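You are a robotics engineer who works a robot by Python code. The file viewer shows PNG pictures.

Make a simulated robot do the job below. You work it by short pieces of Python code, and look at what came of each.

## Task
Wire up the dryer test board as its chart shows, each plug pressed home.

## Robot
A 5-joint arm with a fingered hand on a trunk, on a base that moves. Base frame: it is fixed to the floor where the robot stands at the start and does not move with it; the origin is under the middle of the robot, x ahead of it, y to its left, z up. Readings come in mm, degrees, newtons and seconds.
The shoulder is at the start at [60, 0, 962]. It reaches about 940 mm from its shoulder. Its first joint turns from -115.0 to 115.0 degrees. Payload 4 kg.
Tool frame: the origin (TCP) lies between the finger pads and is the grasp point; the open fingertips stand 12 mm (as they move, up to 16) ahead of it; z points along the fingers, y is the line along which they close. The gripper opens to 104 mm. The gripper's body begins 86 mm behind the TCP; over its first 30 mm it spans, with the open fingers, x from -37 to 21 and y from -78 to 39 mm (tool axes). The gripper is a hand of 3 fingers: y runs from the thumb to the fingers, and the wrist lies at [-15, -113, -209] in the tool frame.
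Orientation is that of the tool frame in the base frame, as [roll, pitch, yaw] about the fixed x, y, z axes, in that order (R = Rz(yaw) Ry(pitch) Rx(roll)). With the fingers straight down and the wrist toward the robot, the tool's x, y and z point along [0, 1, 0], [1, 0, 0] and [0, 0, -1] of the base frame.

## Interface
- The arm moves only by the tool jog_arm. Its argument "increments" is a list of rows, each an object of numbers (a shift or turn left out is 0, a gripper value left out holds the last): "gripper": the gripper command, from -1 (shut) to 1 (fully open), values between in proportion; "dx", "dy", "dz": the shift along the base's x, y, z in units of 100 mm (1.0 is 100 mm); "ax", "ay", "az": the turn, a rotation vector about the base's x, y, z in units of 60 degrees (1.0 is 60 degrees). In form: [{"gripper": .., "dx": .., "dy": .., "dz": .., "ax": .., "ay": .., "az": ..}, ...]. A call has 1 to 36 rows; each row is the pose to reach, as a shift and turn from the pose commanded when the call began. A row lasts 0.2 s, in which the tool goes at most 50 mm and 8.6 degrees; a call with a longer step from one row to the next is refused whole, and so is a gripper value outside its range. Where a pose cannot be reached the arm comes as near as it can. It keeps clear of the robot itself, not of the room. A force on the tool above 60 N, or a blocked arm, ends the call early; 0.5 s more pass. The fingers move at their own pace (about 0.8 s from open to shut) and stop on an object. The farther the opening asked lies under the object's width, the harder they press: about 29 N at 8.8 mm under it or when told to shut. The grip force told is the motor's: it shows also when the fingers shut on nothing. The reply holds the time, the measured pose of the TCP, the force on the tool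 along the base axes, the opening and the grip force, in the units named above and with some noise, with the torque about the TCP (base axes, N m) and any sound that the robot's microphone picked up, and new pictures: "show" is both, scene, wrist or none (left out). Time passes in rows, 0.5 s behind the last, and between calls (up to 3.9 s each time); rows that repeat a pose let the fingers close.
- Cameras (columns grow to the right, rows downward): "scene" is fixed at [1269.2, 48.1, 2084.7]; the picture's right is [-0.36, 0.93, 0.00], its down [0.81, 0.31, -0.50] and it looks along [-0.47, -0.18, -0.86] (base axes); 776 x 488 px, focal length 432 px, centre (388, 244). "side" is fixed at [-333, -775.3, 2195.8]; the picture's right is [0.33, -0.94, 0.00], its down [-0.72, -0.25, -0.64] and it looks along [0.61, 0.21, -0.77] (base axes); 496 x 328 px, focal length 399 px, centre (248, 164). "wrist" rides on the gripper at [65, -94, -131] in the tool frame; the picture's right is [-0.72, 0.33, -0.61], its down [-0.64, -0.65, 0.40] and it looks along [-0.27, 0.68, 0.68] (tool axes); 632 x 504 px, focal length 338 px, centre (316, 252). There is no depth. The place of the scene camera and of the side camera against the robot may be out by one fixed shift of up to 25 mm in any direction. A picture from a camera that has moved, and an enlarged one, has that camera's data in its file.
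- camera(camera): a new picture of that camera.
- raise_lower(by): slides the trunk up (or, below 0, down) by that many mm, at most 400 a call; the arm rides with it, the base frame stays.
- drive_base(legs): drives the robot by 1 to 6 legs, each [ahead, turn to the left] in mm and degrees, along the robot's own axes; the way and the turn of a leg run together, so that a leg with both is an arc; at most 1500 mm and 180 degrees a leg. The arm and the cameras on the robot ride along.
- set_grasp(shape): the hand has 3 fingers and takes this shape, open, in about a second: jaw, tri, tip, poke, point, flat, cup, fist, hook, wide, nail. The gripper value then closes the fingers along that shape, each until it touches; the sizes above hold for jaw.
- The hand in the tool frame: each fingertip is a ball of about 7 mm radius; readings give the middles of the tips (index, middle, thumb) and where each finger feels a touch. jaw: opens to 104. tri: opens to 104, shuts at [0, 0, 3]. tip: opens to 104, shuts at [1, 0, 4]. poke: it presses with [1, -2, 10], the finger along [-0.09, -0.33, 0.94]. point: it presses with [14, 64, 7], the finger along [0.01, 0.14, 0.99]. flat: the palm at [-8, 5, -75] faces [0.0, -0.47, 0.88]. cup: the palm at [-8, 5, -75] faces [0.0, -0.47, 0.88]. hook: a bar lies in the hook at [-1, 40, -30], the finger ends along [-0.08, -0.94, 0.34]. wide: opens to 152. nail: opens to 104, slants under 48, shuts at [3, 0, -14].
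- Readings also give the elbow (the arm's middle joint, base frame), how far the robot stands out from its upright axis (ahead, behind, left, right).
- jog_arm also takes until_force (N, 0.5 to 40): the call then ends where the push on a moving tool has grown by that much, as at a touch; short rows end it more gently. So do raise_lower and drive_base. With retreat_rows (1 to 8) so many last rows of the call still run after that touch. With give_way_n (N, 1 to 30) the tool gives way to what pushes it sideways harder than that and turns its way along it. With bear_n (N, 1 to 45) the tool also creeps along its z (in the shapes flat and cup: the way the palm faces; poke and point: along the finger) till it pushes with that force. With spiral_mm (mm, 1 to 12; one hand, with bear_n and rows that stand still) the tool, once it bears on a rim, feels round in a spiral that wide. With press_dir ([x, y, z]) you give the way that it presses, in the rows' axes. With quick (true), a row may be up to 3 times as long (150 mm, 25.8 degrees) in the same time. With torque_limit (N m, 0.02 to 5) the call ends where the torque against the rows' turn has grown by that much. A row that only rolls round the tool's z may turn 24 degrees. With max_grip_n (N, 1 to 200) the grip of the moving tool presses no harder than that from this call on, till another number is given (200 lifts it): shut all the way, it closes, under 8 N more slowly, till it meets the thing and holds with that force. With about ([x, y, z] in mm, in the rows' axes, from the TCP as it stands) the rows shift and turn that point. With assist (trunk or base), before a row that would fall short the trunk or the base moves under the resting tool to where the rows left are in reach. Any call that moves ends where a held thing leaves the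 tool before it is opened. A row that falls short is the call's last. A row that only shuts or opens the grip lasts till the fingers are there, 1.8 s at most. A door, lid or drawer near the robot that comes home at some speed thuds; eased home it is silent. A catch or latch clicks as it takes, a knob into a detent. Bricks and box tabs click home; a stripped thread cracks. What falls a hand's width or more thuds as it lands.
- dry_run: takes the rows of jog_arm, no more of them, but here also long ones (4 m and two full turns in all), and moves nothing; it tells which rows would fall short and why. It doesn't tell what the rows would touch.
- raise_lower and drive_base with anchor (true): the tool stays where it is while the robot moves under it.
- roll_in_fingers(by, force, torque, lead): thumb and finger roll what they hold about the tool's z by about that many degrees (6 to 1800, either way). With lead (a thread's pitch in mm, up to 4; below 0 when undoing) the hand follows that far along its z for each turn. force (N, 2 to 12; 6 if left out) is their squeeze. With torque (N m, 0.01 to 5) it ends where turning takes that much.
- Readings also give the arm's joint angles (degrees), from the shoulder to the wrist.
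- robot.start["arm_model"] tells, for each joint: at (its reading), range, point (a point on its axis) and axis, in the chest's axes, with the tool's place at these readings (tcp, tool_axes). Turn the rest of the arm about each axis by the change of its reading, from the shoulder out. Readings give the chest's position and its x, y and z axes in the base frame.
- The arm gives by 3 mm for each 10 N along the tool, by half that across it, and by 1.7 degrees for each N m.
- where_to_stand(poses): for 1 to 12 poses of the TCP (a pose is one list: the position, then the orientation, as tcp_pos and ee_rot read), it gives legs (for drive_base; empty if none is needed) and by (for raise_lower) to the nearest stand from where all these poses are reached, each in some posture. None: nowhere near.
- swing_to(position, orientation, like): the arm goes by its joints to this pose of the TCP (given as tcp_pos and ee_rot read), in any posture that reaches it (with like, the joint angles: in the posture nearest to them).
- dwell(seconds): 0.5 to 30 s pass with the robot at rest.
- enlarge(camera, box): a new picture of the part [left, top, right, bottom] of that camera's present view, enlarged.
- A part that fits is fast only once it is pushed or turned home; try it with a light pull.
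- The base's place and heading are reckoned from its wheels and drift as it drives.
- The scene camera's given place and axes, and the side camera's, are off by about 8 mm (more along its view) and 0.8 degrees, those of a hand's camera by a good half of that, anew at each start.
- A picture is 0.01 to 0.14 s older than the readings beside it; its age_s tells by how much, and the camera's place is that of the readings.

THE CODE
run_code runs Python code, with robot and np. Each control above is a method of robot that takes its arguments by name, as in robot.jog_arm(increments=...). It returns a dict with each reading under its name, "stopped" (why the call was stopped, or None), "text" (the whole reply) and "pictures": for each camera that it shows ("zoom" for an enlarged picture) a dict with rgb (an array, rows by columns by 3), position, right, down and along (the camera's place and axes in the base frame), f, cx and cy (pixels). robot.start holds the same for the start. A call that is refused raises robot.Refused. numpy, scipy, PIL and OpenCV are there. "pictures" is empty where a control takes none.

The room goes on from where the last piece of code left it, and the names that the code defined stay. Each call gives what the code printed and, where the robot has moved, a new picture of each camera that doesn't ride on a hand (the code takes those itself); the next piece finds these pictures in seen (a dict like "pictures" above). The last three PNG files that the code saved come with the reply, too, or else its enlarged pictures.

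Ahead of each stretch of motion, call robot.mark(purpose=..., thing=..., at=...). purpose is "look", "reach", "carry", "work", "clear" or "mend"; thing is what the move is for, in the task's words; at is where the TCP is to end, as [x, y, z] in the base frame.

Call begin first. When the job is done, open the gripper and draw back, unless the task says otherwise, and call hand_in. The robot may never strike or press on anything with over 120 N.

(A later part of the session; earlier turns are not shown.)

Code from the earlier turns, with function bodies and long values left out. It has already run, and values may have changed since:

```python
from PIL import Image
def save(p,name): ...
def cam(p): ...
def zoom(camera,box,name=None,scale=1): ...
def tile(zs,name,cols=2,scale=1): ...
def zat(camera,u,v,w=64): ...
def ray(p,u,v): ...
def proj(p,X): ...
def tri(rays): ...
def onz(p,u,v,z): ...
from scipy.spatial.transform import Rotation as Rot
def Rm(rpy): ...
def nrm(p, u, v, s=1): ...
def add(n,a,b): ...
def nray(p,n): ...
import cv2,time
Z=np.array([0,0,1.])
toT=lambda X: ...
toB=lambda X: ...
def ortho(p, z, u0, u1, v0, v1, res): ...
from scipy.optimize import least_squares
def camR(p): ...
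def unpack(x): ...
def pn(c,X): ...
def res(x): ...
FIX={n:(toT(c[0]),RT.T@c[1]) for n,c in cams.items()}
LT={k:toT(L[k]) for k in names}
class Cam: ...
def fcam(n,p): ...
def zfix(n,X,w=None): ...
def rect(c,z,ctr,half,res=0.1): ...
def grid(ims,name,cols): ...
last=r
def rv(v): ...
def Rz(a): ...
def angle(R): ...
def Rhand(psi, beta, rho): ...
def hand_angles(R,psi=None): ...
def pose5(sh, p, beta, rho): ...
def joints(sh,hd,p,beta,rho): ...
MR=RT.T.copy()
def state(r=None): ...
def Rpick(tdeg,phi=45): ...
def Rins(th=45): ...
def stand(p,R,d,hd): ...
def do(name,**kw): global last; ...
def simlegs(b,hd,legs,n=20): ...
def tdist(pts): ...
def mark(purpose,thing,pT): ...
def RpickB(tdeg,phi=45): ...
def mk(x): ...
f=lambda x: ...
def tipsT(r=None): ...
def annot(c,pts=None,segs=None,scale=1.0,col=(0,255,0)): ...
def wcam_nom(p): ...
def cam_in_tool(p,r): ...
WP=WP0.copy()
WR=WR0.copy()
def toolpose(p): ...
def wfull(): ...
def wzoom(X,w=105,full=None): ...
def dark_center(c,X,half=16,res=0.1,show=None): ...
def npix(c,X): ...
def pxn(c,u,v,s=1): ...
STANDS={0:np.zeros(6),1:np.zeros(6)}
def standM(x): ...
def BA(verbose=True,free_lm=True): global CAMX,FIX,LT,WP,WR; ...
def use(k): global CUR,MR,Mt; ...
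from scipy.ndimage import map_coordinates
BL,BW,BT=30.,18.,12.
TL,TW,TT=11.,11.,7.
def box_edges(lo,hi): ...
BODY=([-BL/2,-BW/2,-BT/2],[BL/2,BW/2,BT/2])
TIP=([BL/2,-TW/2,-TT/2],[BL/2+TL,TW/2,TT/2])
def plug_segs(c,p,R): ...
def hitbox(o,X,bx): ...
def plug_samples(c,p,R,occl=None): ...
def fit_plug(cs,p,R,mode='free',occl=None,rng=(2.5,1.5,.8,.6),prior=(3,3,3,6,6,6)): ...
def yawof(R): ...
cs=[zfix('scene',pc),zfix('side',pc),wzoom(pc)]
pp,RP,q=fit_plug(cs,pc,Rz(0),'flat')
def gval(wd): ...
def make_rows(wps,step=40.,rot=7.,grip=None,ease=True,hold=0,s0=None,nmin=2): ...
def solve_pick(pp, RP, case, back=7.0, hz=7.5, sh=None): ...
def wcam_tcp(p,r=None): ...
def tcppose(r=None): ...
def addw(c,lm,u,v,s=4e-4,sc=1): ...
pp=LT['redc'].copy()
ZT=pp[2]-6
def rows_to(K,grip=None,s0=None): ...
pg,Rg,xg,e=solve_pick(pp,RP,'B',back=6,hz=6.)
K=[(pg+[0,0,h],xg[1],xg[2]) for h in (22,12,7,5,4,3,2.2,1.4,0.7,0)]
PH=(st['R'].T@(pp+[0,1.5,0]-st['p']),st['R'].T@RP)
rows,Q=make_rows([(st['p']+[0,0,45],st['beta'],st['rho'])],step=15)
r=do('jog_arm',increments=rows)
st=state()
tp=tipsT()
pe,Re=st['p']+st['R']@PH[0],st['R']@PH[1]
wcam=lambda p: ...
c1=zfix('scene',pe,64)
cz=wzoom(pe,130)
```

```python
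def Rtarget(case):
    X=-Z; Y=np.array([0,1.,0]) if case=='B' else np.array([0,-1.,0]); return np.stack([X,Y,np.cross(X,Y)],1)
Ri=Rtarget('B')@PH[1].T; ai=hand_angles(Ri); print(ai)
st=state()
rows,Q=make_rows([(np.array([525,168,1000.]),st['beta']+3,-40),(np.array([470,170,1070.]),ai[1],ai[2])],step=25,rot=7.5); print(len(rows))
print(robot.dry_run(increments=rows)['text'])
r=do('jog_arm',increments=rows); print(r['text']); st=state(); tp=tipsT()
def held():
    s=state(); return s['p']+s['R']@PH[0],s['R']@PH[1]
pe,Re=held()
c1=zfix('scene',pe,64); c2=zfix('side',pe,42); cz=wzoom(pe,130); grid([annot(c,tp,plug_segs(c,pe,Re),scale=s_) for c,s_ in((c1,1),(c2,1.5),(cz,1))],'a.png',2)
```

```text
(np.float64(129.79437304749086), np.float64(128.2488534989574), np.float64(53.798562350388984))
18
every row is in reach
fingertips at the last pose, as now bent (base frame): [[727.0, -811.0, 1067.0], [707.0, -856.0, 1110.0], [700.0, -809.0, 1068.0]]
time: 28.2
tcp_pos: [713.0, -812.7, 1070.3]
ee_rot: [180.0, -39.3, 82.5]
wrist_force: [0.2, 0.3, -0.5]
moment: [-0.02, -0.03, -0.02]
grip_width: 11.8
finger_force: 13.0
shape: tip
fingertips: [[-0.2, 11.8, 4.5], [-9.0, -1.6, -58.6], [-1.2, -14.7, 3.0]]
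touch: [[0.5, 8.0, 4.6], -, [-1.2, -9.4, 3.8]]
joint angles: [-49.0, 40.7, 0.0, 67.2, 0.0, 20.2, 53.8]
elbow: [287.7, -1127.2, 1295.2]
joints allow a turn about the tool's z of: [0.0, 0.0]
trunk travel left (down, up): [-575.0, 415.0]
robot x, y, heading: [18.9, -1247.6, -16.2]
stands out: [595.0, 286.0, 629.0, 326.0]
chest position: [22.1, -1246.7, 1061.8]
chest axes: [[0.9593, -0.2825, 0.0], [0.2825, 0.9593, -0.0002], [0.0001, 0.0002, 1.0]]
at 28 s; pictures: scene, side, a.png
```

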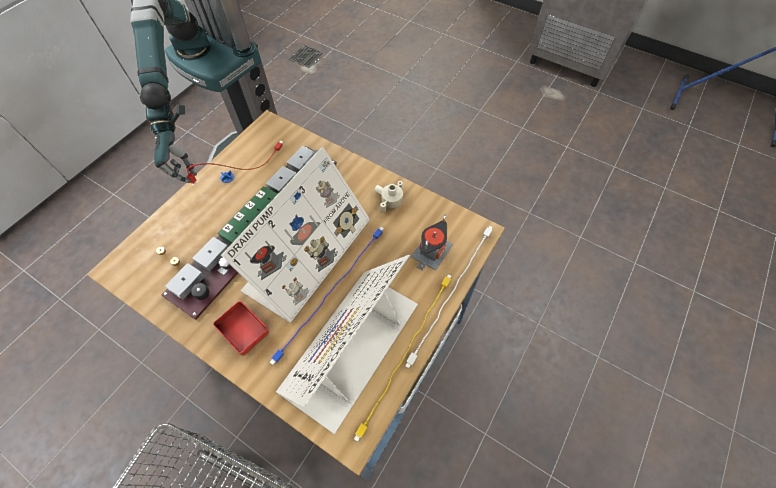

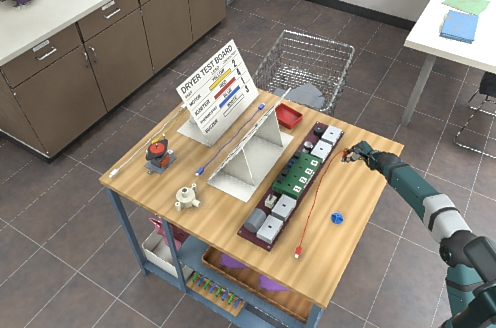

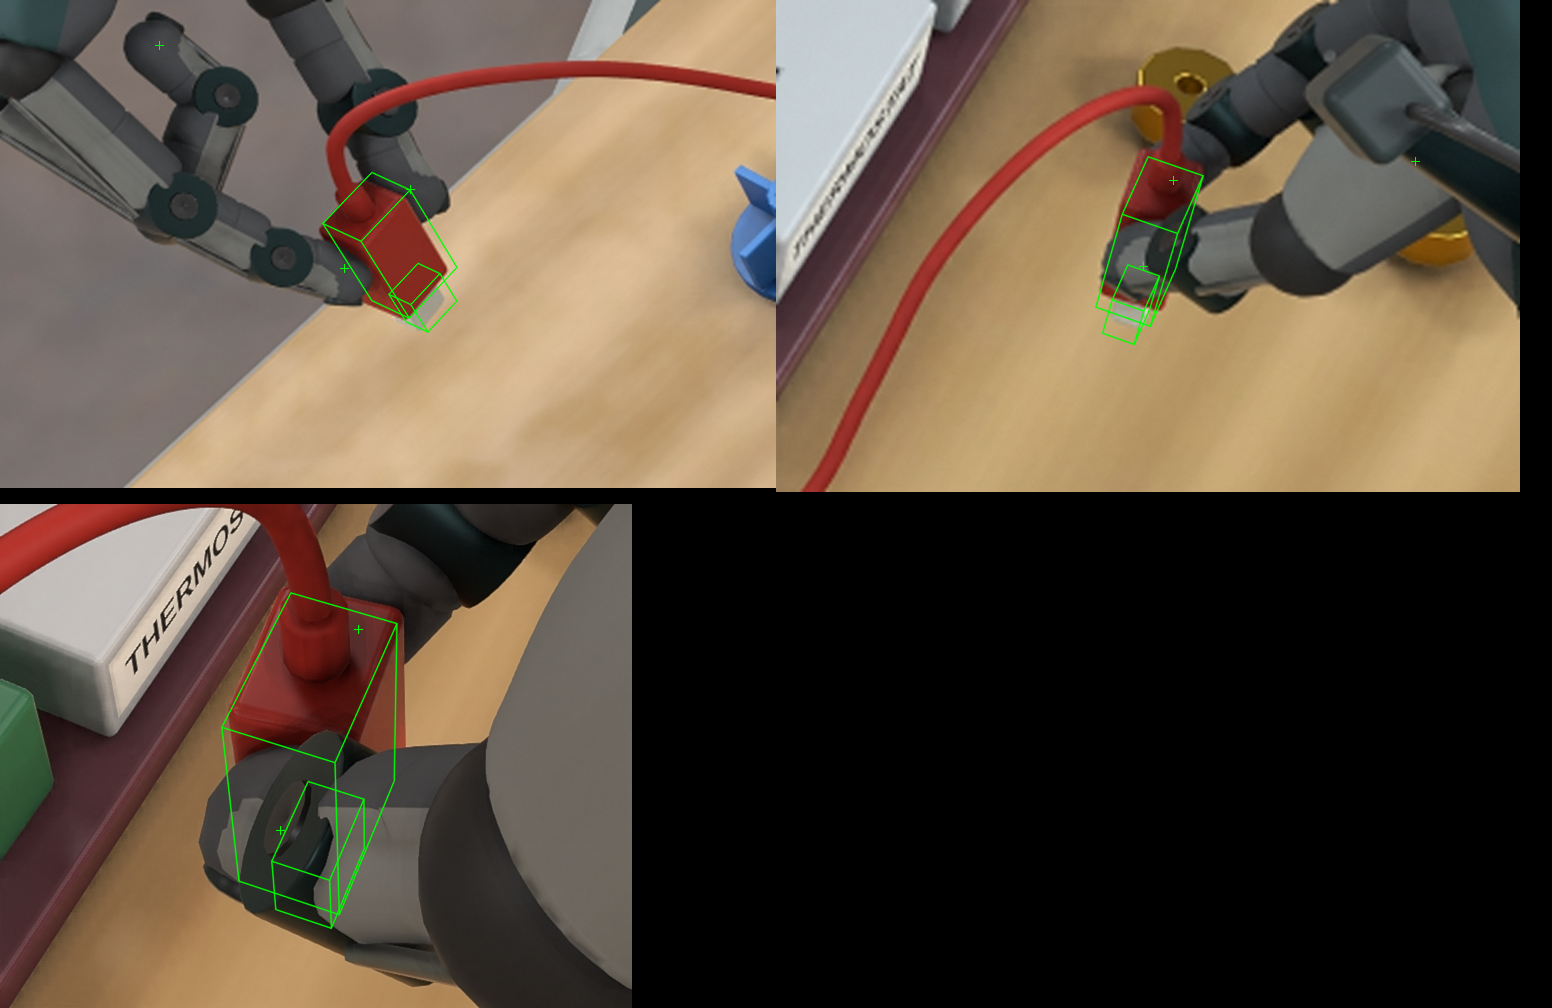

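```python
def on_tool_x(c,u,v,x):
    s=state(); o,d=c.ray(u,v); o=s['R'].T@(o-s['p']); d=s['R'].T@d; return o+d*(x-o[0])/d[0]
for nm,uv,x in [('idxDIP',(283,258),9),('idxPIP',(183,205),12),('midDIP',(228,96),0),('thIP',(385,105),10),('idxtip',(342,282),0),('thtip',(425,197),-1),('midtip',(155,45),-9)]: print(nm,on_tool_x(c1,*uv,x).round(1))
def caps(r=None):
    r=r or last; f=np.array(r['fingertips']); i,m,t=f
    return [(i,i+[0,12,-13],8.5),(i+[0,12,-13],i+[3,21,-34],11),(i+[3,21,-34],i+[3,20,-75],11),(t,t+[0,-3,-22],9.5),(t+[0,-3,-22],t+[0,-8,-48],12),(t+[0,-8,-48],t+[0,-25,-95],18),
            (np.array([-9,10,-45.]),np.array([-10,22,-28.]),11),(np.array([-10,22,-28.]),np.array([-12,32,-75.]),11),(np.array([-8,10,-90.]),np.array([-15,-113,-209.]),45)]
def seg_dist(p1,q1,p2,q2):
    d1=q1-p1;d2=q2-p2;r_=p1-p2;a=d1@d1;e=d2@d2;f=d2@r_;c=d1@r_;b=d1@d2;den=a*e-b*b
    s=np.clip((b*f-c*e)/den,0,1) if den>1e-9 else 0; t=(b*s+f)/e
    if t<0: t=0;s=np.clip(-c/a,0,1)
    elif t>1: t=1;s=np.clip((b-c)/a,0,1)
    return np.linalg.norm(p1+d1*s-p2-d2*t)
def mk_occl():
    s=state(); CP=[(s['p']+s['R']@a,s['p']+s['R']@b,r_) for a,b,r_ in caps()]
    def occl(c,X):
        d=c.pos-X; n=np.linalg.norm(d); e=X+d/n*min(n-60,350); X2=X+d/n*2
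        return any(seg_dist(X2,e,a,b)<r_ for a,b,r_ in CP)
    return occl
oc=mk_occl()
p2,R2,q=fit_plug([c1,c2],pe+[0,0,3],Re,occl=oc,rng=(3,2,1.2,.8,.6),prior=(5,5,5,10,10,10))
def rvec(R): return np.degrees(Rot.from_matrix(R).as_rotvec())
print(p2-pe,rvec(Re.T@R2),q)
p3,R3,q=fit_plug([cz],pe,R2,occl=oc,rng=(2,1.2,.8,.5),prior=(2,2,2,2,2,2)); print(p3-pe,rvec(Re.T@R3),q)
grid([annot(c1,None,plug_segs(c1,p2,R2)),annot(c2,None,plug_segs(c2,p2,R2),scale=1.5),annot(cz,None,plug_segs(cz,p3,R3))],'a.png',2)
```

```text
idxDIP [ 9.  23.1 -8.6]
idxPIP [ 12.   30.6 -32.9]
midDIP [  0.   -0.8 -41.2]
thIP [ 10.  -22.4 -16.2]
idxtip [ 0.  14.8  6.1]
thtip [ -1.  -15.8   6.5]
midtip [ -9.   -1.  -59.4]
[2.3077782  1.23618154 0.90784847] [-3.26521771 -3.06008186 -0.74359282] (124, 0.06, 0.98)
[ 1.7520204   0.47231111 -0.01228331] [-3.64791929 -3.13626078 -0.85115936] (18, 0.03, 1.0)
at 28 s; pictures: a.png
```

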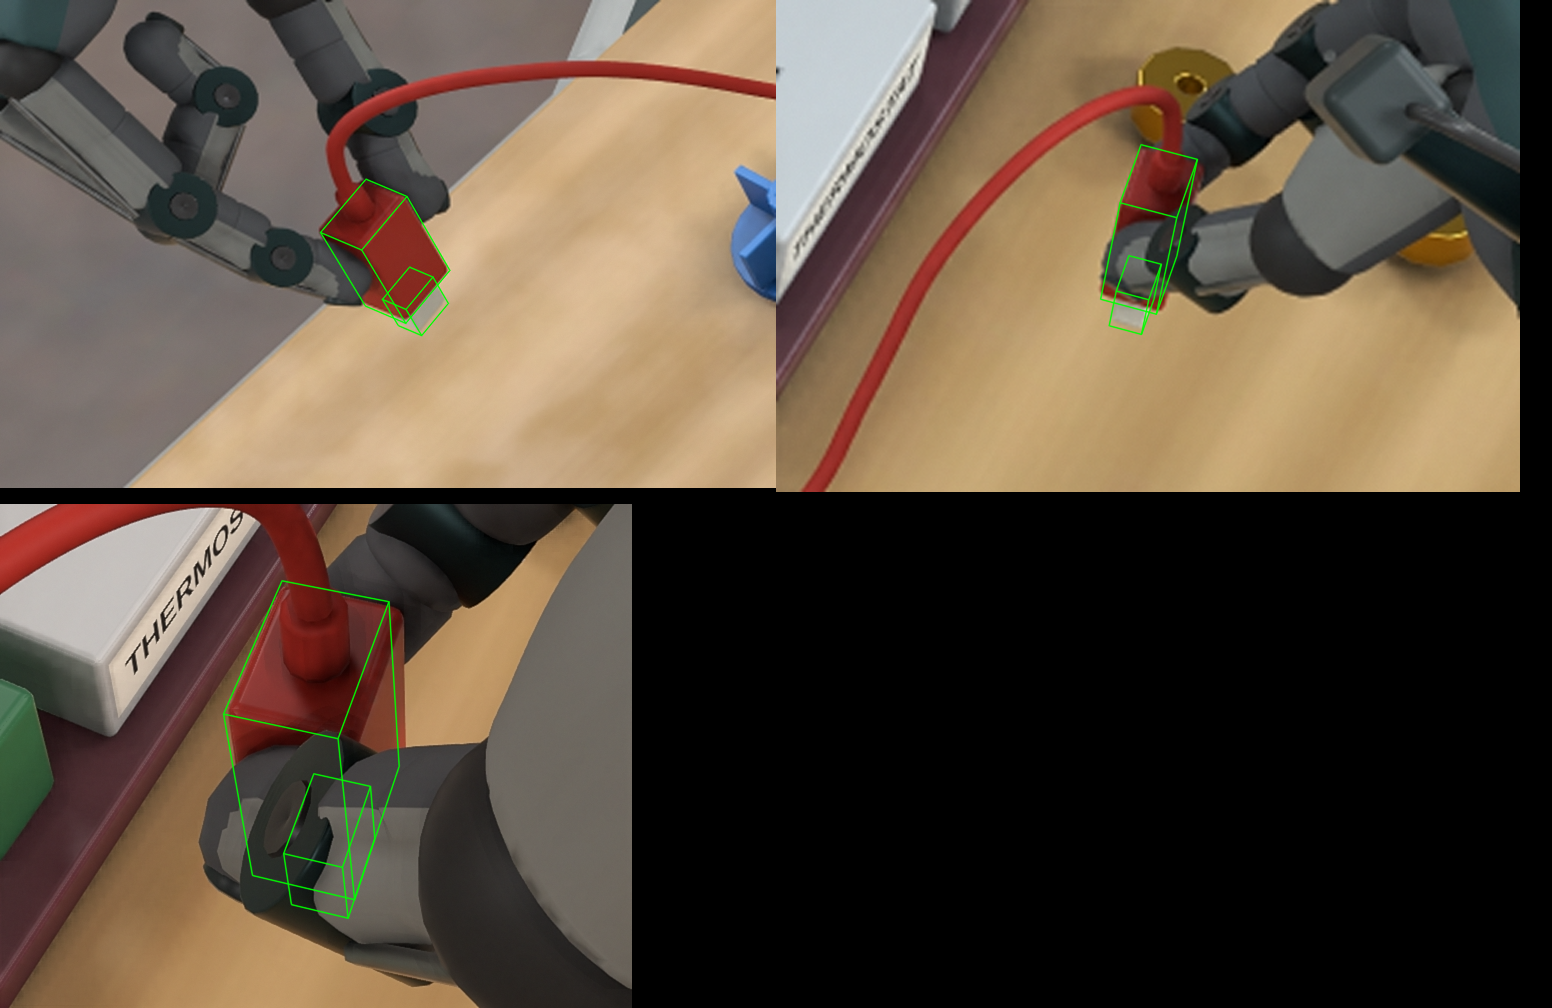

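```python
def setdims(d):
    global BL,BW,BT,TL,TW,TT,BODY,TIP
    BL,BW,BT,TL,TW,TT=d; BODY=([-BL/2,-BW/2,-BT/2],[BL/2,BW/2,BT/2]); TIP=([BL/2,-TW/2,-TT/2],[BL/2+TL,TW/2,TT/2])
def edge_meas(c,p,R,rg,occl=None):
    D=[]; lab=cv2.GaussianBlur(cv2.cvtColor(c.rgb,cv2.COLOR_RGB2LAB).astype(np.float32),(0,0),1.0)
    for X,e,m,bi in plug_samples(c,p,R,occl):
        x=c.proj(p+R@X); n=c.proj(p+R@(X+m))-x; te=c.proj(p+R@(X+e))-x; te/=np.linalg.norm(te)
        n=n-(n@te)*te; k=np.linalg.norm(n); n/=k
        ts=np.arange(-rg*k-1,rg*k+1.01,.5); q=x[None]+ts[:,None]*n
        if q.min()<3 or q[:,0].max()>c.rgb.shape[1]-3 or q[:,1].max()>c.rgb.shape[0]-3: continue
        prof=np.stack([np.mean([map_coordinates(lab[...,ch],[(q[:,1]+o_*te[1]-.5),(q[:,0]+o_*te[0]-.5)],order=1) for o_ in(-1.5,0,1.5)],0) for ch in range(3)],1)
        g=np.linalg.norm(np.gradient(prof,axis=0)*[.6,1.5,1.5],axis=1); j=int(np.argmax(g[1:-1]))+1
        if g[j]<0.8 or j<=1 or j>=len(g)-2: continue
        dd=g[j-1]-2*g[j]+g[j+1]; off=0.5*(g[j-1]-g[j+1])/dd if dd<0 else 0
        D.append((c,X,n,x+(ts[j]+.5*off)*n,k,bi))
    return D
sets=[(cs,pp,RP)]
for k,yw in [('blue_near',180),('blue_far',0),('wh_near',180)]:
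    X=LT[k]-[0,0,6]; cc=[zfix('scene',X),zfix('side',X)]; a,b,q=fit_plug(cc,X,Rz(yw),'flat'); print(k,a.round(1),round(yawof(b),1),q); sets.append((cc,a,b))
sets[0]=(cs,*fit_plug(cs,pp,RP,'flat')[:2])
sets.append(([c1,c2],p2,R2))
DD=[[d for c in cc for d in edge_meas(c,a,b,1.3,oc if i==4 else None)] for i,(cc,a,b) in enumerate(sets)]
def rs(x):
    out=[]
    for i,((cc,a,b),D) in enumerate(zip(sets,DD)):
        y=x[6+6*i:12+6*i]; p_=a+y[:3]; R_=rv(y[3:])@b
        for c,X,n,q,k,bi in D:
            if bi==0: X2=X*x[:3]/[BL,BW,BT]
            else: X2=np.array([x[0]/2+(X[0]-BL/2)*x[3]/TL,X[1]*x[4]/TW,X[2]*x[5]/TT])
            out.append((c.proj(p_+R_@X2)-q)@n/k/.15)
    return np.array(out)
s=least_squares(rs,np.concatenate([[BL,BW,BT,TL,TW,TT],np.zeros(30)]),loss='cauchy'); print(s.x[:6].round(2),np.median(np.abs(s.fun))*.15); print(s.x[6:].reshape(-1,6).round(2))
czz=wzoom(pe+Re@[-10,0,0],105); Image.fromarray(annot(czz,scale=2)).save('a.png')
```

```text
blue_near [245.5 686.2 887.8] 178.3 (223, 0.11, 0.86)
blue_far [727.2 669.5 887.8] -2.1 (213, 0.1, 0.85)
wh_near [ 53.2 983.9 886.9] -179.5 (205, 0.08, 0.93)
[29.54 17.75 13.65 11.33 10.8   7.15] 0.04538586764464317
[[-0.06  0.18 -0.35  0.74 -0.48 -0.31]
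 [ 0.1  -0.08 -0.22 -2.    0.66 -0.24]
 [-0.09 -0.11 -0.3  -2.35 -0.15  0.16]
 [ 0.14  0.04  0.31  0.47 -0.9  -0.06]
 [ 0.06 -0.51  0.27  1.33 -0.1   0.42]]
at 28 s; pictures: a.png
```

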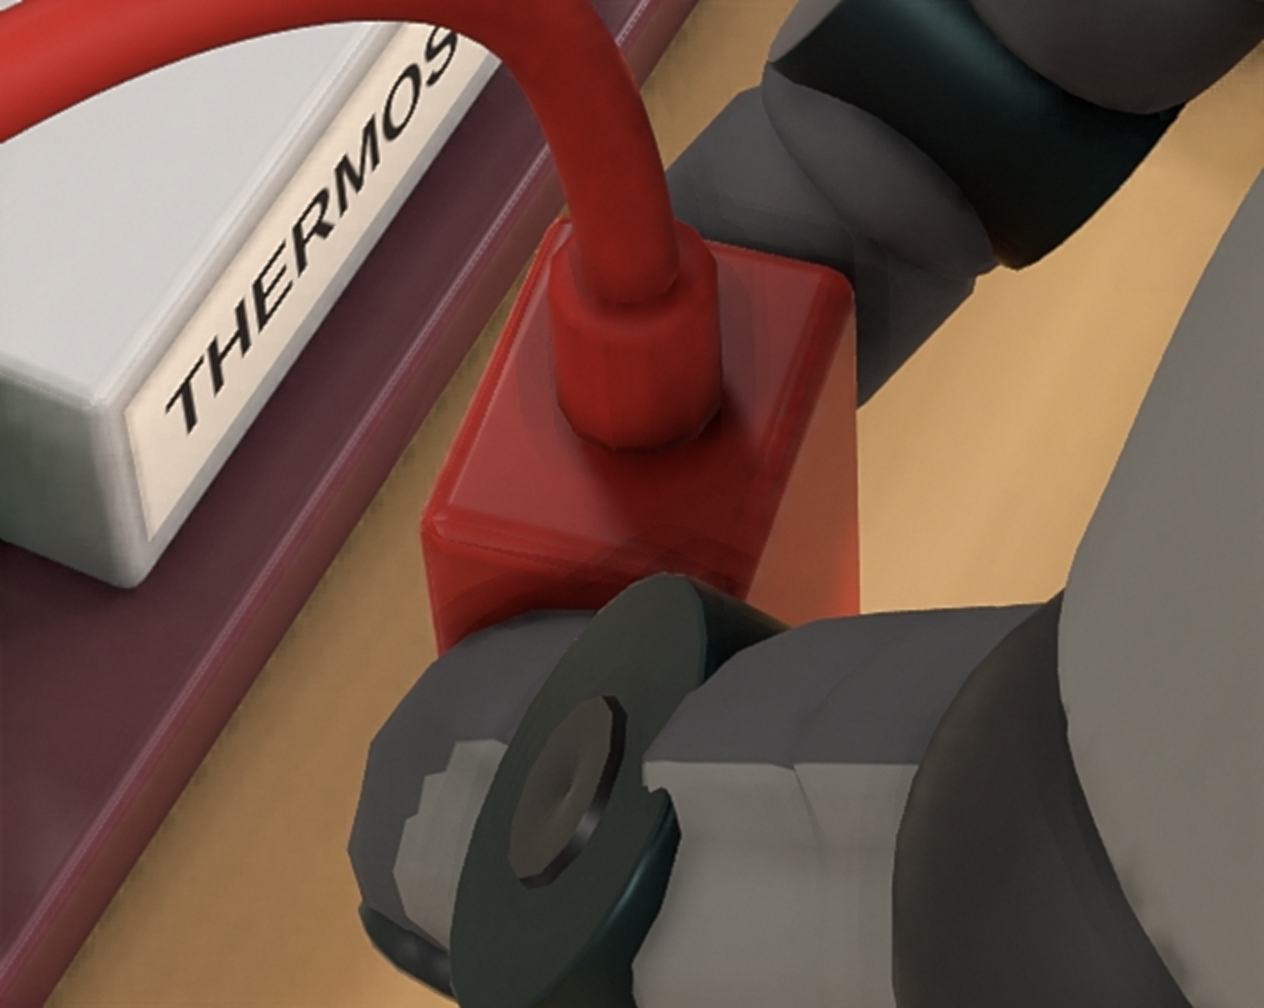

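```python
import inspect
RR=1.35
def plug_samples(c,p,R,occl=None):
    o=R.T@(c.pos-p); out=[]
    for bi,bx in enumerate((BODY,TIP)):
        for a,b,n0,n1 in box_edges(*bx):
            v0,v1=(o-a)@n0>0,(o-a)@n1>0
            if v0==v1: continue
            if bi==1 and (n0[0]<0 or n1[0]<0): continue
            Ln=np.linalg.norm(b-a); e=(b-a)/Ln; vd=a-o; m=np.cross(e,vd); m/=np.linalg.norm(m)
            if m@(n0+n1)<0: m=-m
            if bi==0: a2=a-(n0+n1)*RR+m*RR
            elif n0[0]>0 or n1[0]>0:
                ns=n1 if n0[0]>0 else n0; cands=[a-ns*1.2,a-np.array([1.6,0,0])]; a2=max(cands,key=lambda q:q@m)
            else: a2=a
            for s in np.arange(2.,Ln-1.9,.7):
                X=a2+e*s
                if bi==1 and hitbox(o,X,BODY): continue
                if bi==0 and (hitbox(o,X,TIP) or hitbox(o,X,([-45,-4,-4],[-15,4,4])) or hitbox(X+(X-o),X,([-45,-4,-4],[-15,4,4]))): continue
                if occl is not None and occl(c,p+R@X): continue
                out.append((X,e,m,bi))
    return out
setdims((30,18,14,11.3,11,7.2)); ZT=880.3
def caps(r=None):
    r=r or last; i,m,t=np.array(r['fingertips']); i=i+[0,2,1.5]; t=t+[0,-1,2.5]
    return [(i,i+[0,9,-14],8.),(i+[0,9,-14],i+[3,17,-39],10.5),(i+[3,17,-39],i+[3,20,-80],11),(t,t+[0,-6,-22],8.8),(t+[-3,-6,-22],t+[4,-6,-22],9.),(t+[0,-6,-22],t+[0,-12,-50],9.5),(t+[0,-12,-50],t+[0,-25,-95],14),
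            (np.array([-9,-1,-41.]),np.array([-10,22,-32.]),10),(np.array([-10,22,-32.]),np.array([-12,32,-75.]),11),(np.array([-8,10,-105.]),np.array([-15,-113,-209.]),40)]
oc=mk_occl()
p2,R2,q=fit_plug([c1,c2],p2,R2,occl=oc,rng=(1.5,1.,.7,.6),prior=(5,5,5,10,10,10)); print(p2-pe,rvec(Re.T@R2),q)
p3,R3,q=fit_plug([czz],p2,R2,occl=oc,rng=(2,1.2,.8,.5),prior=(3,3,3,4,4,4)); print(p3-pe,rvec(Re.T@R3),q)
grid([annot(c1,None,plug_segs(c1,p2,R2)),annot(c2,None,plug_segs(c2,p2,R2),scale=1.5),annot(czz,None,plug_segs(czz,p3,R3))],'a.png',2)
st=state(); PH=(st['R'].T@(p2-st['p']),st['R'].T@R2); print(PH[0],PH[1].round(3))
def ins_pose(port,case,gap=0.):
    R=Rtarget(case)@PH[1].T; pc=LT[port]+[0,0,BL/2+TL+gap]; return pc-R@PH[0],R
pi_,Ri=ins_pose('p4','B',-TL); print(pi_,stand(pi_,Ri,655,50))
```

```text
[2.4055037  0.61436643 1.26616692] [-3.67865118 -1.63095685 -0.47421012] (191, 0.05, 0.98)
[2.10851491 0.03985428 0.03781813] [-3.65000133 -1.41755564 -0.34760115] (60, 0.02, 1.0)
[-2.84855635  0.82256315  8.29846314] [[-0.656  0.05  -0.753]
 [-0.005  0.998  0.07 ]
 [ 0.755  0.05  -0.654]]
[504.681281   324.93085266 952.27440042] (array([ 999.18610326, -368.85929213]), array([1037.75335985, -322.89662555]), (np.float64(126.87293085936311), np.float64(126.86546620577984), np.float64(55.04112043037482)), array([ 644.72562007,  201.08256847, 1099.66566746]))
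at 28 s; pictures: a.png
```

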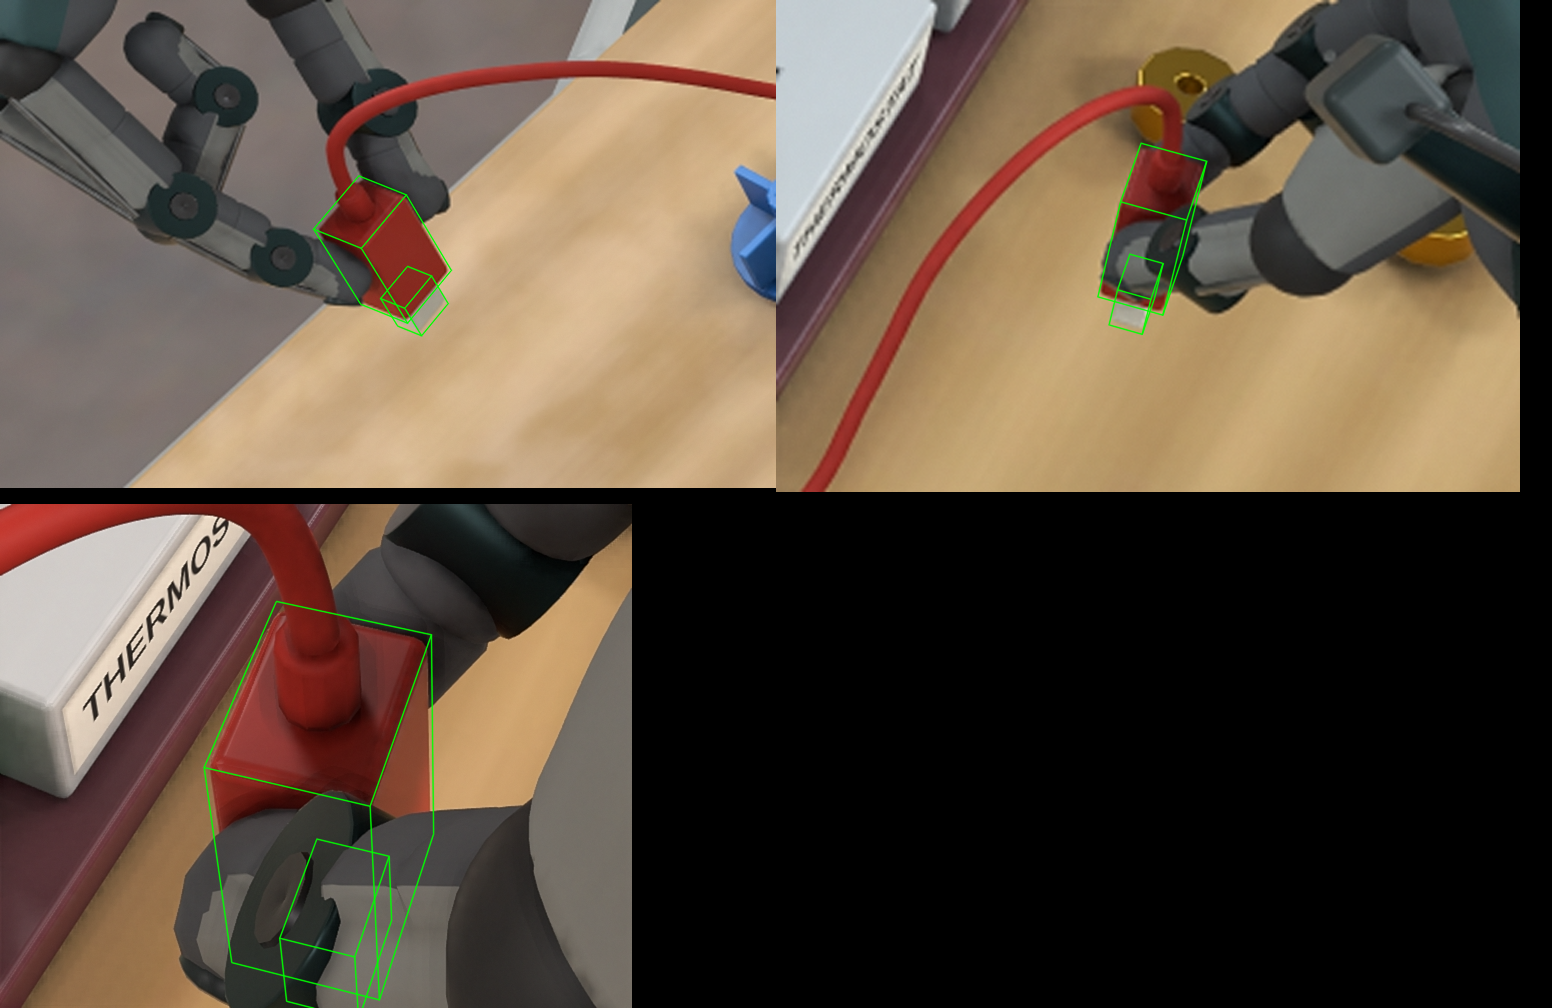

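```python
def arc_to(b0,hd0,b1,hd1,back=False):
    # a turn on the spot and one arc that ends at b1 with heading hd1
    d=np.asarray(b1)-b0; ch=np.linalg.norm(d); a=np.degrees(np.arctan2(d[1],d[0]))+(180 if back else 0)
    half=(hd1-a+180)%360-180; h0=hd1-2*half; ln=ch if abs(half)<1e-6 else ch*np.radians(half)/np.sin(np.radians(half))
    return [[0.,float(round((h0-hd0+180)%360-180,1))],[float(round(-ln if back else ln,1)),float(round(2*half,1))]]
def ride(pts,s=None):
    s=s or state(); off=Rz(-s['hd'])[:2,:2]@(s['p'][:2]-s['base']); return np.array([p[:2]+Rz(p[2])[:2,:2]@off for p in pts])
st=state(); b1=stand(pi_,Ri,655,48)[0]; legs=arc_to(st['base'],st['hd'],b1,48); print(b1,legs)
r=do('drive_base',legs=legs[:1],anchor=True); print(r['text']); st=state(); print(st)
legs=arc_to(st['base'],st['hd'],b1,48); print(legs)
```

```text
[ 997.60552346 -367.48531508] [[0.0, -40.3], [1244.9, 92.6]]
time: 34.9
tcp_pos: [719.8, -821.0, 1069.7]
ee_rot: [-179.6, -39.6, 82.4]
wrist_force: [-0.6, 0.4, -0.3]
moment: [0.02, -0.01, 0.0]
grip_width: 11.3
finger_force: 13.6
shape: tip
fingertips: [[1.3, 12.1, 3.9], [-9.0, -1.6, -58.6], [-0.5, -14.9, 3.5]]
touch: [[0.3, 8.0, 3.9], -, [0.3, -10.0, 3.3]]
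joint angles: [-90.3, 49.6, 0.0, 51.4, 0.0, 27.3, 54.2]
elbow: [291.4, -1142.4, 1256.1]
trunk travel left (down, up): [-575.0, 415.0]
robot x, y, heading: [19.8, -1247.3, -57.2]
stands out: [286.0, 286.0, 842.0, 326.0]
chest position: [22.0, -1246.7, 1061.8]
chest axes: [[0.5401, -0.8416, 0.0], [0.8416, 0.5401, -0.0002], [0.0001, 0.0001, 1.0]]
{'p': array([ 476.65053951,  162.19256118, 1069.65585691]), 'R': array([[-0.06123599,  0.99645867, -0.05762176],
       [ 0.76812604,  0.08391106,  0.6347766 ],
       [ 0.63736375, -0.0053896 , -0.77054423]]), 'sh': array([ -73.52263512, -443.46581454, 1061.805667  ]), 'hd': np.float64(-45.15099552873603), 'base': array([-115.83705524, -400.92777636]), 'psi': np.float64(45.092140472589286), 'beta': np.float64(128.21602349722622), 'rho': np.float64(54.151526596874774)}
[[0.0, 0.6], [1245.0, 92.6]]
at 35 s; pictures: scene, side
```

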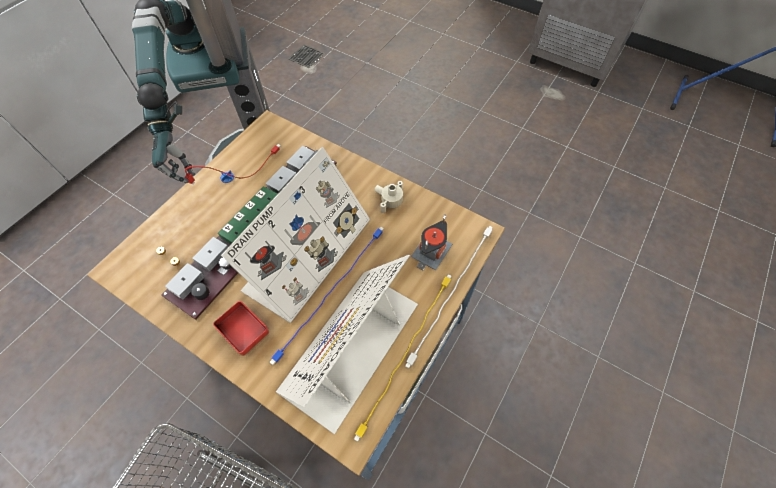

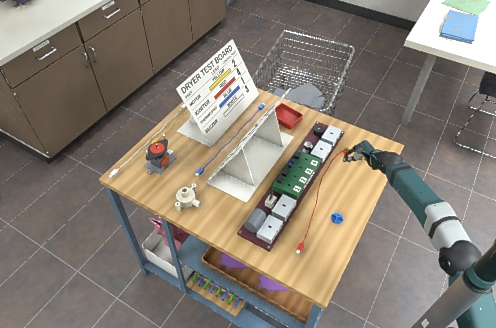

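```python
def arc_thru(b0,hd0,b1,back=False):
    d=np.asarray(b1)-b0; ch=np.linalg.norm(d); a=np.degrees(np.arctan2(d[1],d[0]))+(180 if back else 0)
    half=(a-hd0+180)%360-180; ln=ch if abs(half)<1e-6 else ch*np.radians(half)/np.sin(np.radians(half))
    return [[float(round(-ln if back else ln,1)),float(round(2*half,1))]]
legs=arc_thru(st['base'],st['hd'],b1); pts=simlegs(st['base'],st['hd'],legs); print(legs,tdist(pts).round(),ride(pts)[::4].round())
r=do('drive_base',legs=legs); print(r['text']); st=state(); print(st)
w=wfull(); cw=wcam(w); Image.fromarray(annot(cw,np.array([LT[k] for k in LT]),scale=2)).save('b.png')
```

```text
[[1248.6, 93.7]] [449. 482. 516. 546. 572. 593. 608. 619. 625. 626. 621. 612. 597. 578.
 554. 525. 492. 458. 427. 397.] [[474. 166.]
 [463. 180.]
 [447. 190.]
 [429. 194.]
 [411. 192.]]
time: 40.9
tcp_pos: [646.1, -775.9, 1069.7]
ee_rot: [-179.5, -39.7, 175.0]
wrist_force: [-0.1, 0.1, -0.1]
moment: [-0.02, 0.03, 0.03]
grip_width: 11.0
finger_force: 13.5
shape: tip
fingertips: [[1.3, 12.1, 3.9], [-9.0, -1.6, -58.6], [-0.5, -14.9, 3.5]]
touch: [[1.2, 7.9, 3.7], -, [0.3, -10.5, 2.7]]
joint angles: [-90.3, 49.6, 0.0, 51.4, 0.0, 27.2, 54.2]
elbow: [990.8, -1187.7, 1254.3]
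trunk travel left (down, up): [-575.0, 415.0]
robot x, y, heading: [1107.3, -1447.7, 35.5]
stands out: [286.0, 286.0, 842.0, 326.0]
chest position: [1105.3, -1451.8, 1062.1]
chest axes: [[0.8136, 0.5815, -0.0003], [-0.5815, 0.8136, -0.0003], [0.0001, 0.0004, 1.0]]
cut short: leg 1
{'p': array([ 395.10489326,  190.75840747, 1069.65392207]), 'R': array([[-0.76339974, -0.13014121, -0.6326801 ],
       [-0.09582854,  0.99147221, -0.08831621],
       [ 0.63877831, -0.00679176, -0.76936087]]), 'sh': array([1026.73315917, -328.87645939, 1062.07440222]), 'hd': np.float64(47.71285891869872), 'base': array([ 986.36060961, -373.2653212 ]), 'psi': np.float64(137.90747872737566), 'beta': np.float64(128.20860945821818), 'rho': np.float64(54.34941369650994)}
at 41 s; pictures: scene, side, b.png
```

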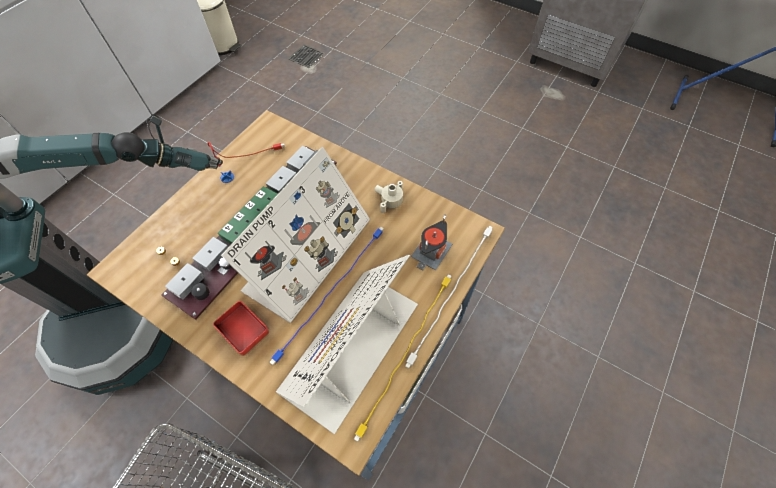

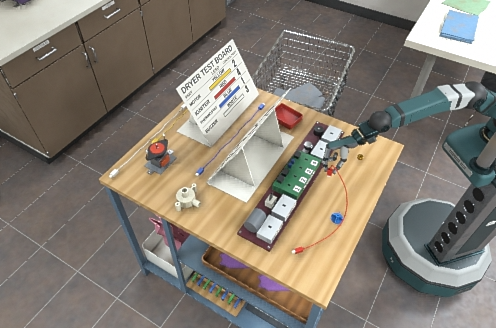

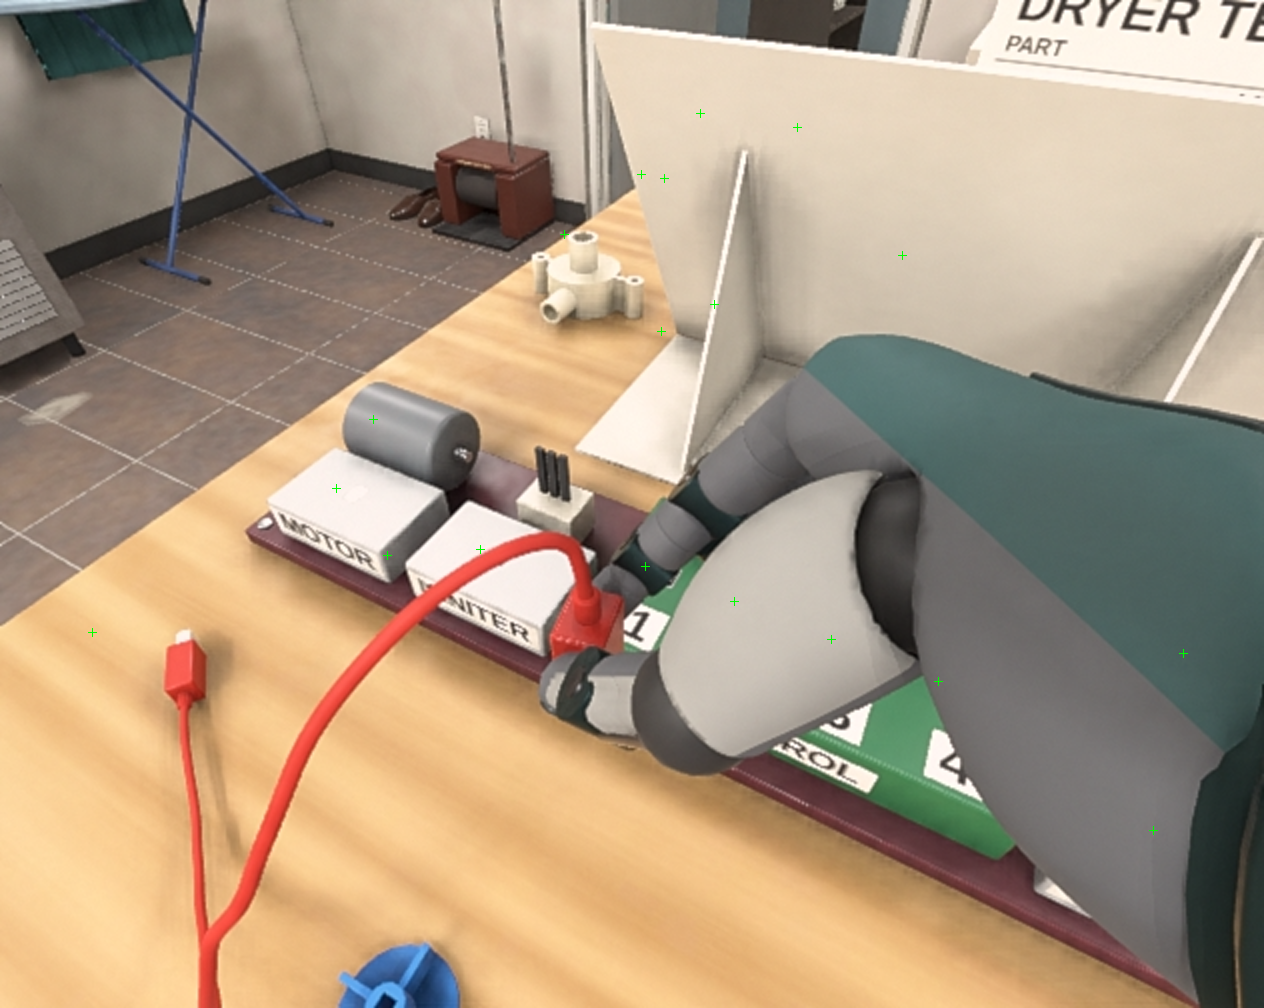

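```python
STANDS[2]=STANDS[1].copy(); use(2)
cA=zfix('scene',[290,150,940],130); cB=zfix('side',[290,150,940],130)
grid([annot(cA),annot(cB,scale=1.5)],'a.png',2)
pe,Re=held(); c1=zfix('scene',pe,64); c2=zfix('side',pe,42); czz=wzoom(pe+Re@[-10,0,0],105)
cm=wzoom(LT['motor']+[40,0,0],210,w)
grid([annot(c1,None,plug_segs(c1,pe,Re)),annot(c2,None,plug_segs(c2,pe,Re),scale=1.5),annot(czz,None,plug_segs(czz,pe,Re)),annot(cm,np.array([LT[k] for k in LT]))],'b.png',2)
```

```text
at 41 s; pictures: a.png, b.png
```

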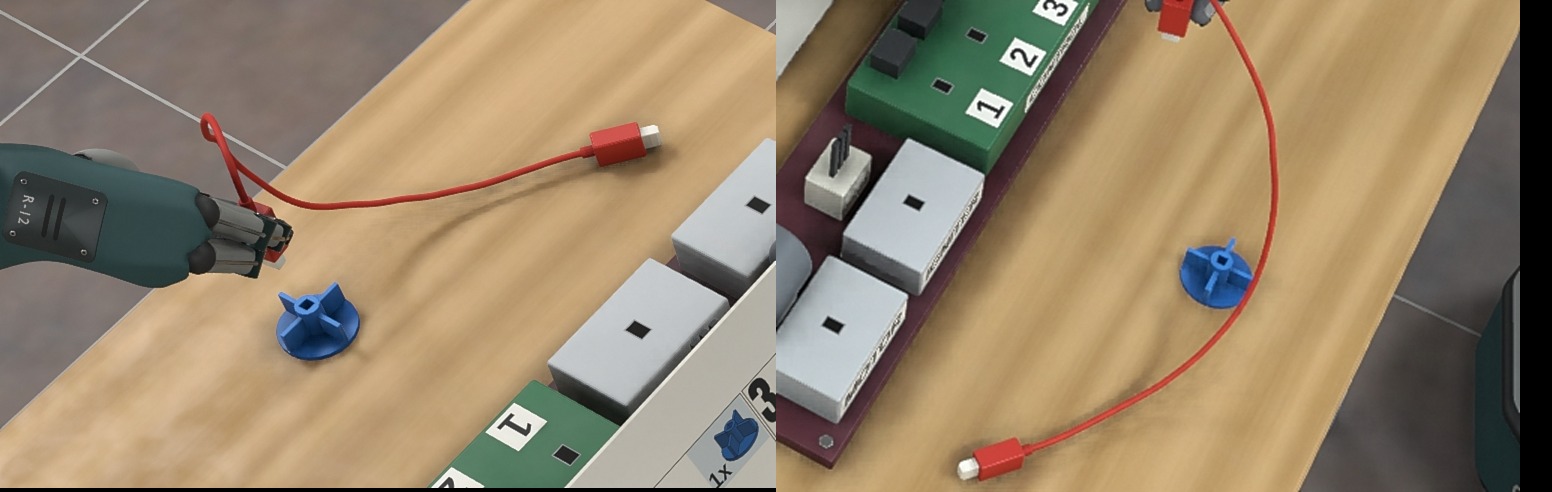

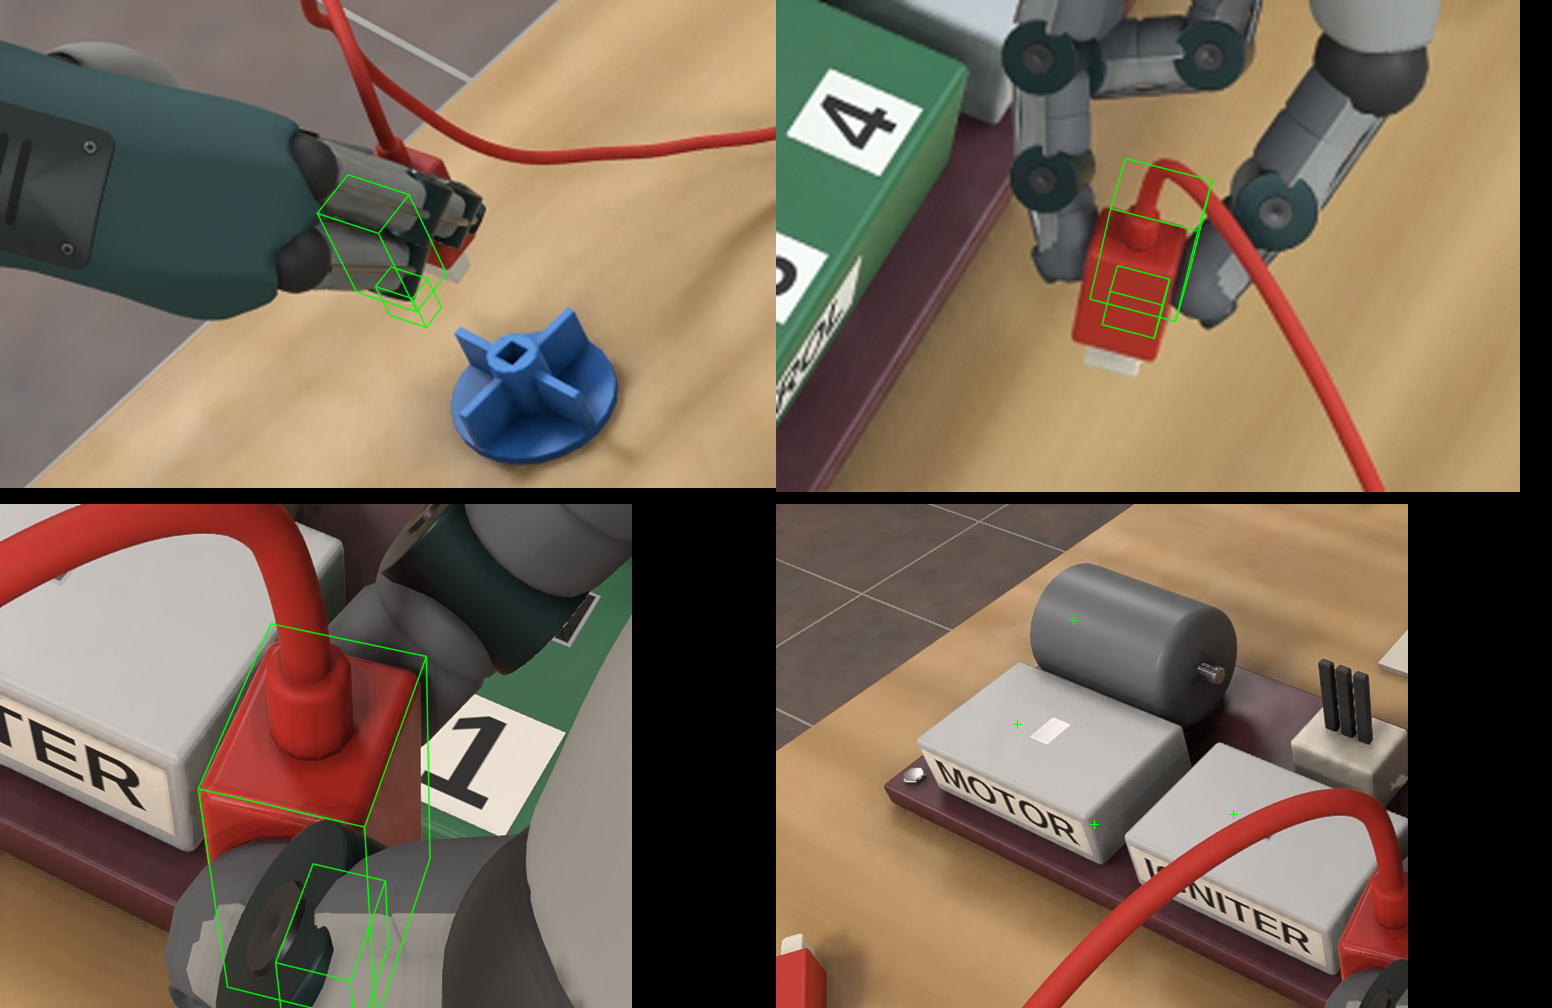

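```python
def localize(ob,k=None,sz=.5,syaw=1.5,verbose=True):
    k=CUR if k is None else k; x0=STANDS[k].copy()
    def rs(y,split=False):
        x=x0.copy(); x[[0,1,2,5]]=y; A,b=standM(x); r=[]
        for o in ob:
            t=A@o['pose'][0]+b; R=A@o['pose'][1]
            if o['cam']=='wrist': e=pn((t+R@WP,R@WR),LT[o['lm']] if 'lm' in o else o['X'])
            else: e=pn(FIX[o['cam']],t+R@o['tool'])
            r.append((e-o['n'])/o['s'])
        if split: return r
        return np.concatenate(r+[[(y[0]-x0[0])/50,(y[1]-x0[1])/50,y[2]/sz,(y[3]-x0[5])/syaw]])
    s=least_squares(rs,x0[[0,1,2,5]],loss='soft_l1',f_scale=2); x0[[0,1,2,5]]=s.x; STANDS[k]=x0; use(k)
    if verbose: print('stand',k,s.x.round(2),'sd',np.sqrt(np.diag(np.linalg.pinv(s.jac.T@s.jac))).round(2),[(o.get('lm',o['cam']),e.round(1).tolist()) for o,e in zip(ob,rs(s.x,True))])
def wob(c,lm,u,v,s=8e-4,sc=1): return dict(cam='wrist',lm=lm,pose=tcppose(),stand=CUR,n=pxn(c,u,v,sc),s=s)
def fob(n,c,X,tool,s=4e-4): return dict(cam=n,tool=np.array(tool),pose=tcppose(),stand=CUR,n=npix(c,X),s=s)
def refit_hand(prior=(2,2,2,4,4,4),rng=(2,1.2,.8,.5),case='B'):
    global PH
    pe,Re=held(); c=wzoom(pe+Re@([-10,0,0] if case=='B' else [6,0,0]),105 if case=='B' else 130)
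    p,R,q=fit_plug([c],pe,Re,occl=mk_occl(),rng=rng,prior=prior); s=state()
    new=(s['R'].T@(p-s['p']),s['R'].T@R); print('in hand: shift',(PH[1].T@(new[0]-PH[0])).round(2),'turn',rvec(PH[1].T@new[1]).round(2),q); PH=new
    return annot(c,None,plug_segs(c,p,R))
im=refit_hand()
ob=[wob(cm,'motor',1050.5-776,731-504),wob(cw,'housing',584,237,3e-3,2)]
OBS_tmp=ob+[dict(cam='side',tool=PH[0]+PH[1]@[-23,0,0],pose=tcppose(),stand=2,n=pxn(c2,1143-776,213,1.5),s=1e-3),dict(cam='scene',tool=PH[0]+PH[1]@[-15,0,0],pose=tcppose(),stand=2,n=pxn(c1,400,165),s=2e-3)]
localize(OBS_tmp)
pe,Re=held(); p2,R2,q=fit_plug([c1,c2],pe,Re,occl=mk_occl(),rng=(2.5,1.5,1.,.7,.6),prior=(3,3,3,3,3,3)); print(p2-pe,rvec(R2@Re.T),q)
ob+= [fob('side',c2,p2,PH[0]),fob('scene',c1,p2,PH[0],8e-4)]; localize(ob)
grid([annot(c1,None,plug_segs(c1,p2,R2)),annot(c2,None,plug_segs(c2,p2,R2),scale=1.5),im],'a.png',2)
def solve_ins(port,case,gap,wy=0.25):
    s=state(); Rt=Rtarget(case); tipt=PH[0]+PH[1]@[BL/2+TL,0,0]; T=LT[port]+[0,0,gap]
    def f(x,full=False):
        p=T-Rt@PH[1].T@tipt
        for _ in range(3): R=pose5(s['sh'],p,x[0],x[1])[0]; p=T-R@tipt
        e=rvec(R@PH[1]@Rt.T)
        return (p,R,e) if full else e*[1,1,wy]
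    x=least_squares(f,hand_angles(Rt@PH[1].T)[1:]).x; p,R,e=f(x,True); return p,x[0],x[1],e
pi_,b_,r_,e=solve_ins('p4','B',0); st=state(); print(pi_,b_,r_,'err',e,joints(st['sh'],st['hd'],pi_,b_,r_),st['base'])
```

```text
in hand: shift [ 0.36 -0.75 -0.27] turn [ 1.28  0.56 -0.49] (60, 0.01, 1.0)
stand 2 [-13.01  12.85   0.04   1.16] sd [0.72 1.01 0.43 0.24] [('motor', [-0.1, 0.1]), ('housing', [0.3, -0.1]), ('side', [0.2, 0.4]), ('scene', [-0.2, 0.3])]
[-0.04981     0.07843269  1.15089597] [-0.17859095 -0.02257117  0.2183183 ] (183, 0.08, 0.96)
stand 2 [-12.67  12.9    0.28   1.22] sd [0.45 0.52 0.33 0.14] [('motor', [-0.1, 0.0]), ('housing', [0.4, -0.0]), ('side', [0.1, 0.6]), ('scene', [-0.0, 0.8])]
[504.82349987 325.56072128 963.9700511 ] 126.81247160102401 54.02185735454872 err [ 0.04661835 -0.06250784 -1.55659134] (array([-77.50072574,  56.33712641,  57.31755936,  13.15778583,
        54.02185735]), np.float64(644.853229850157), array([ 842.37720375,  -75.34719762, 1219.58091817])) [ 980.6834786  -365.50460699]
at 41 s; pictures: a.png
```

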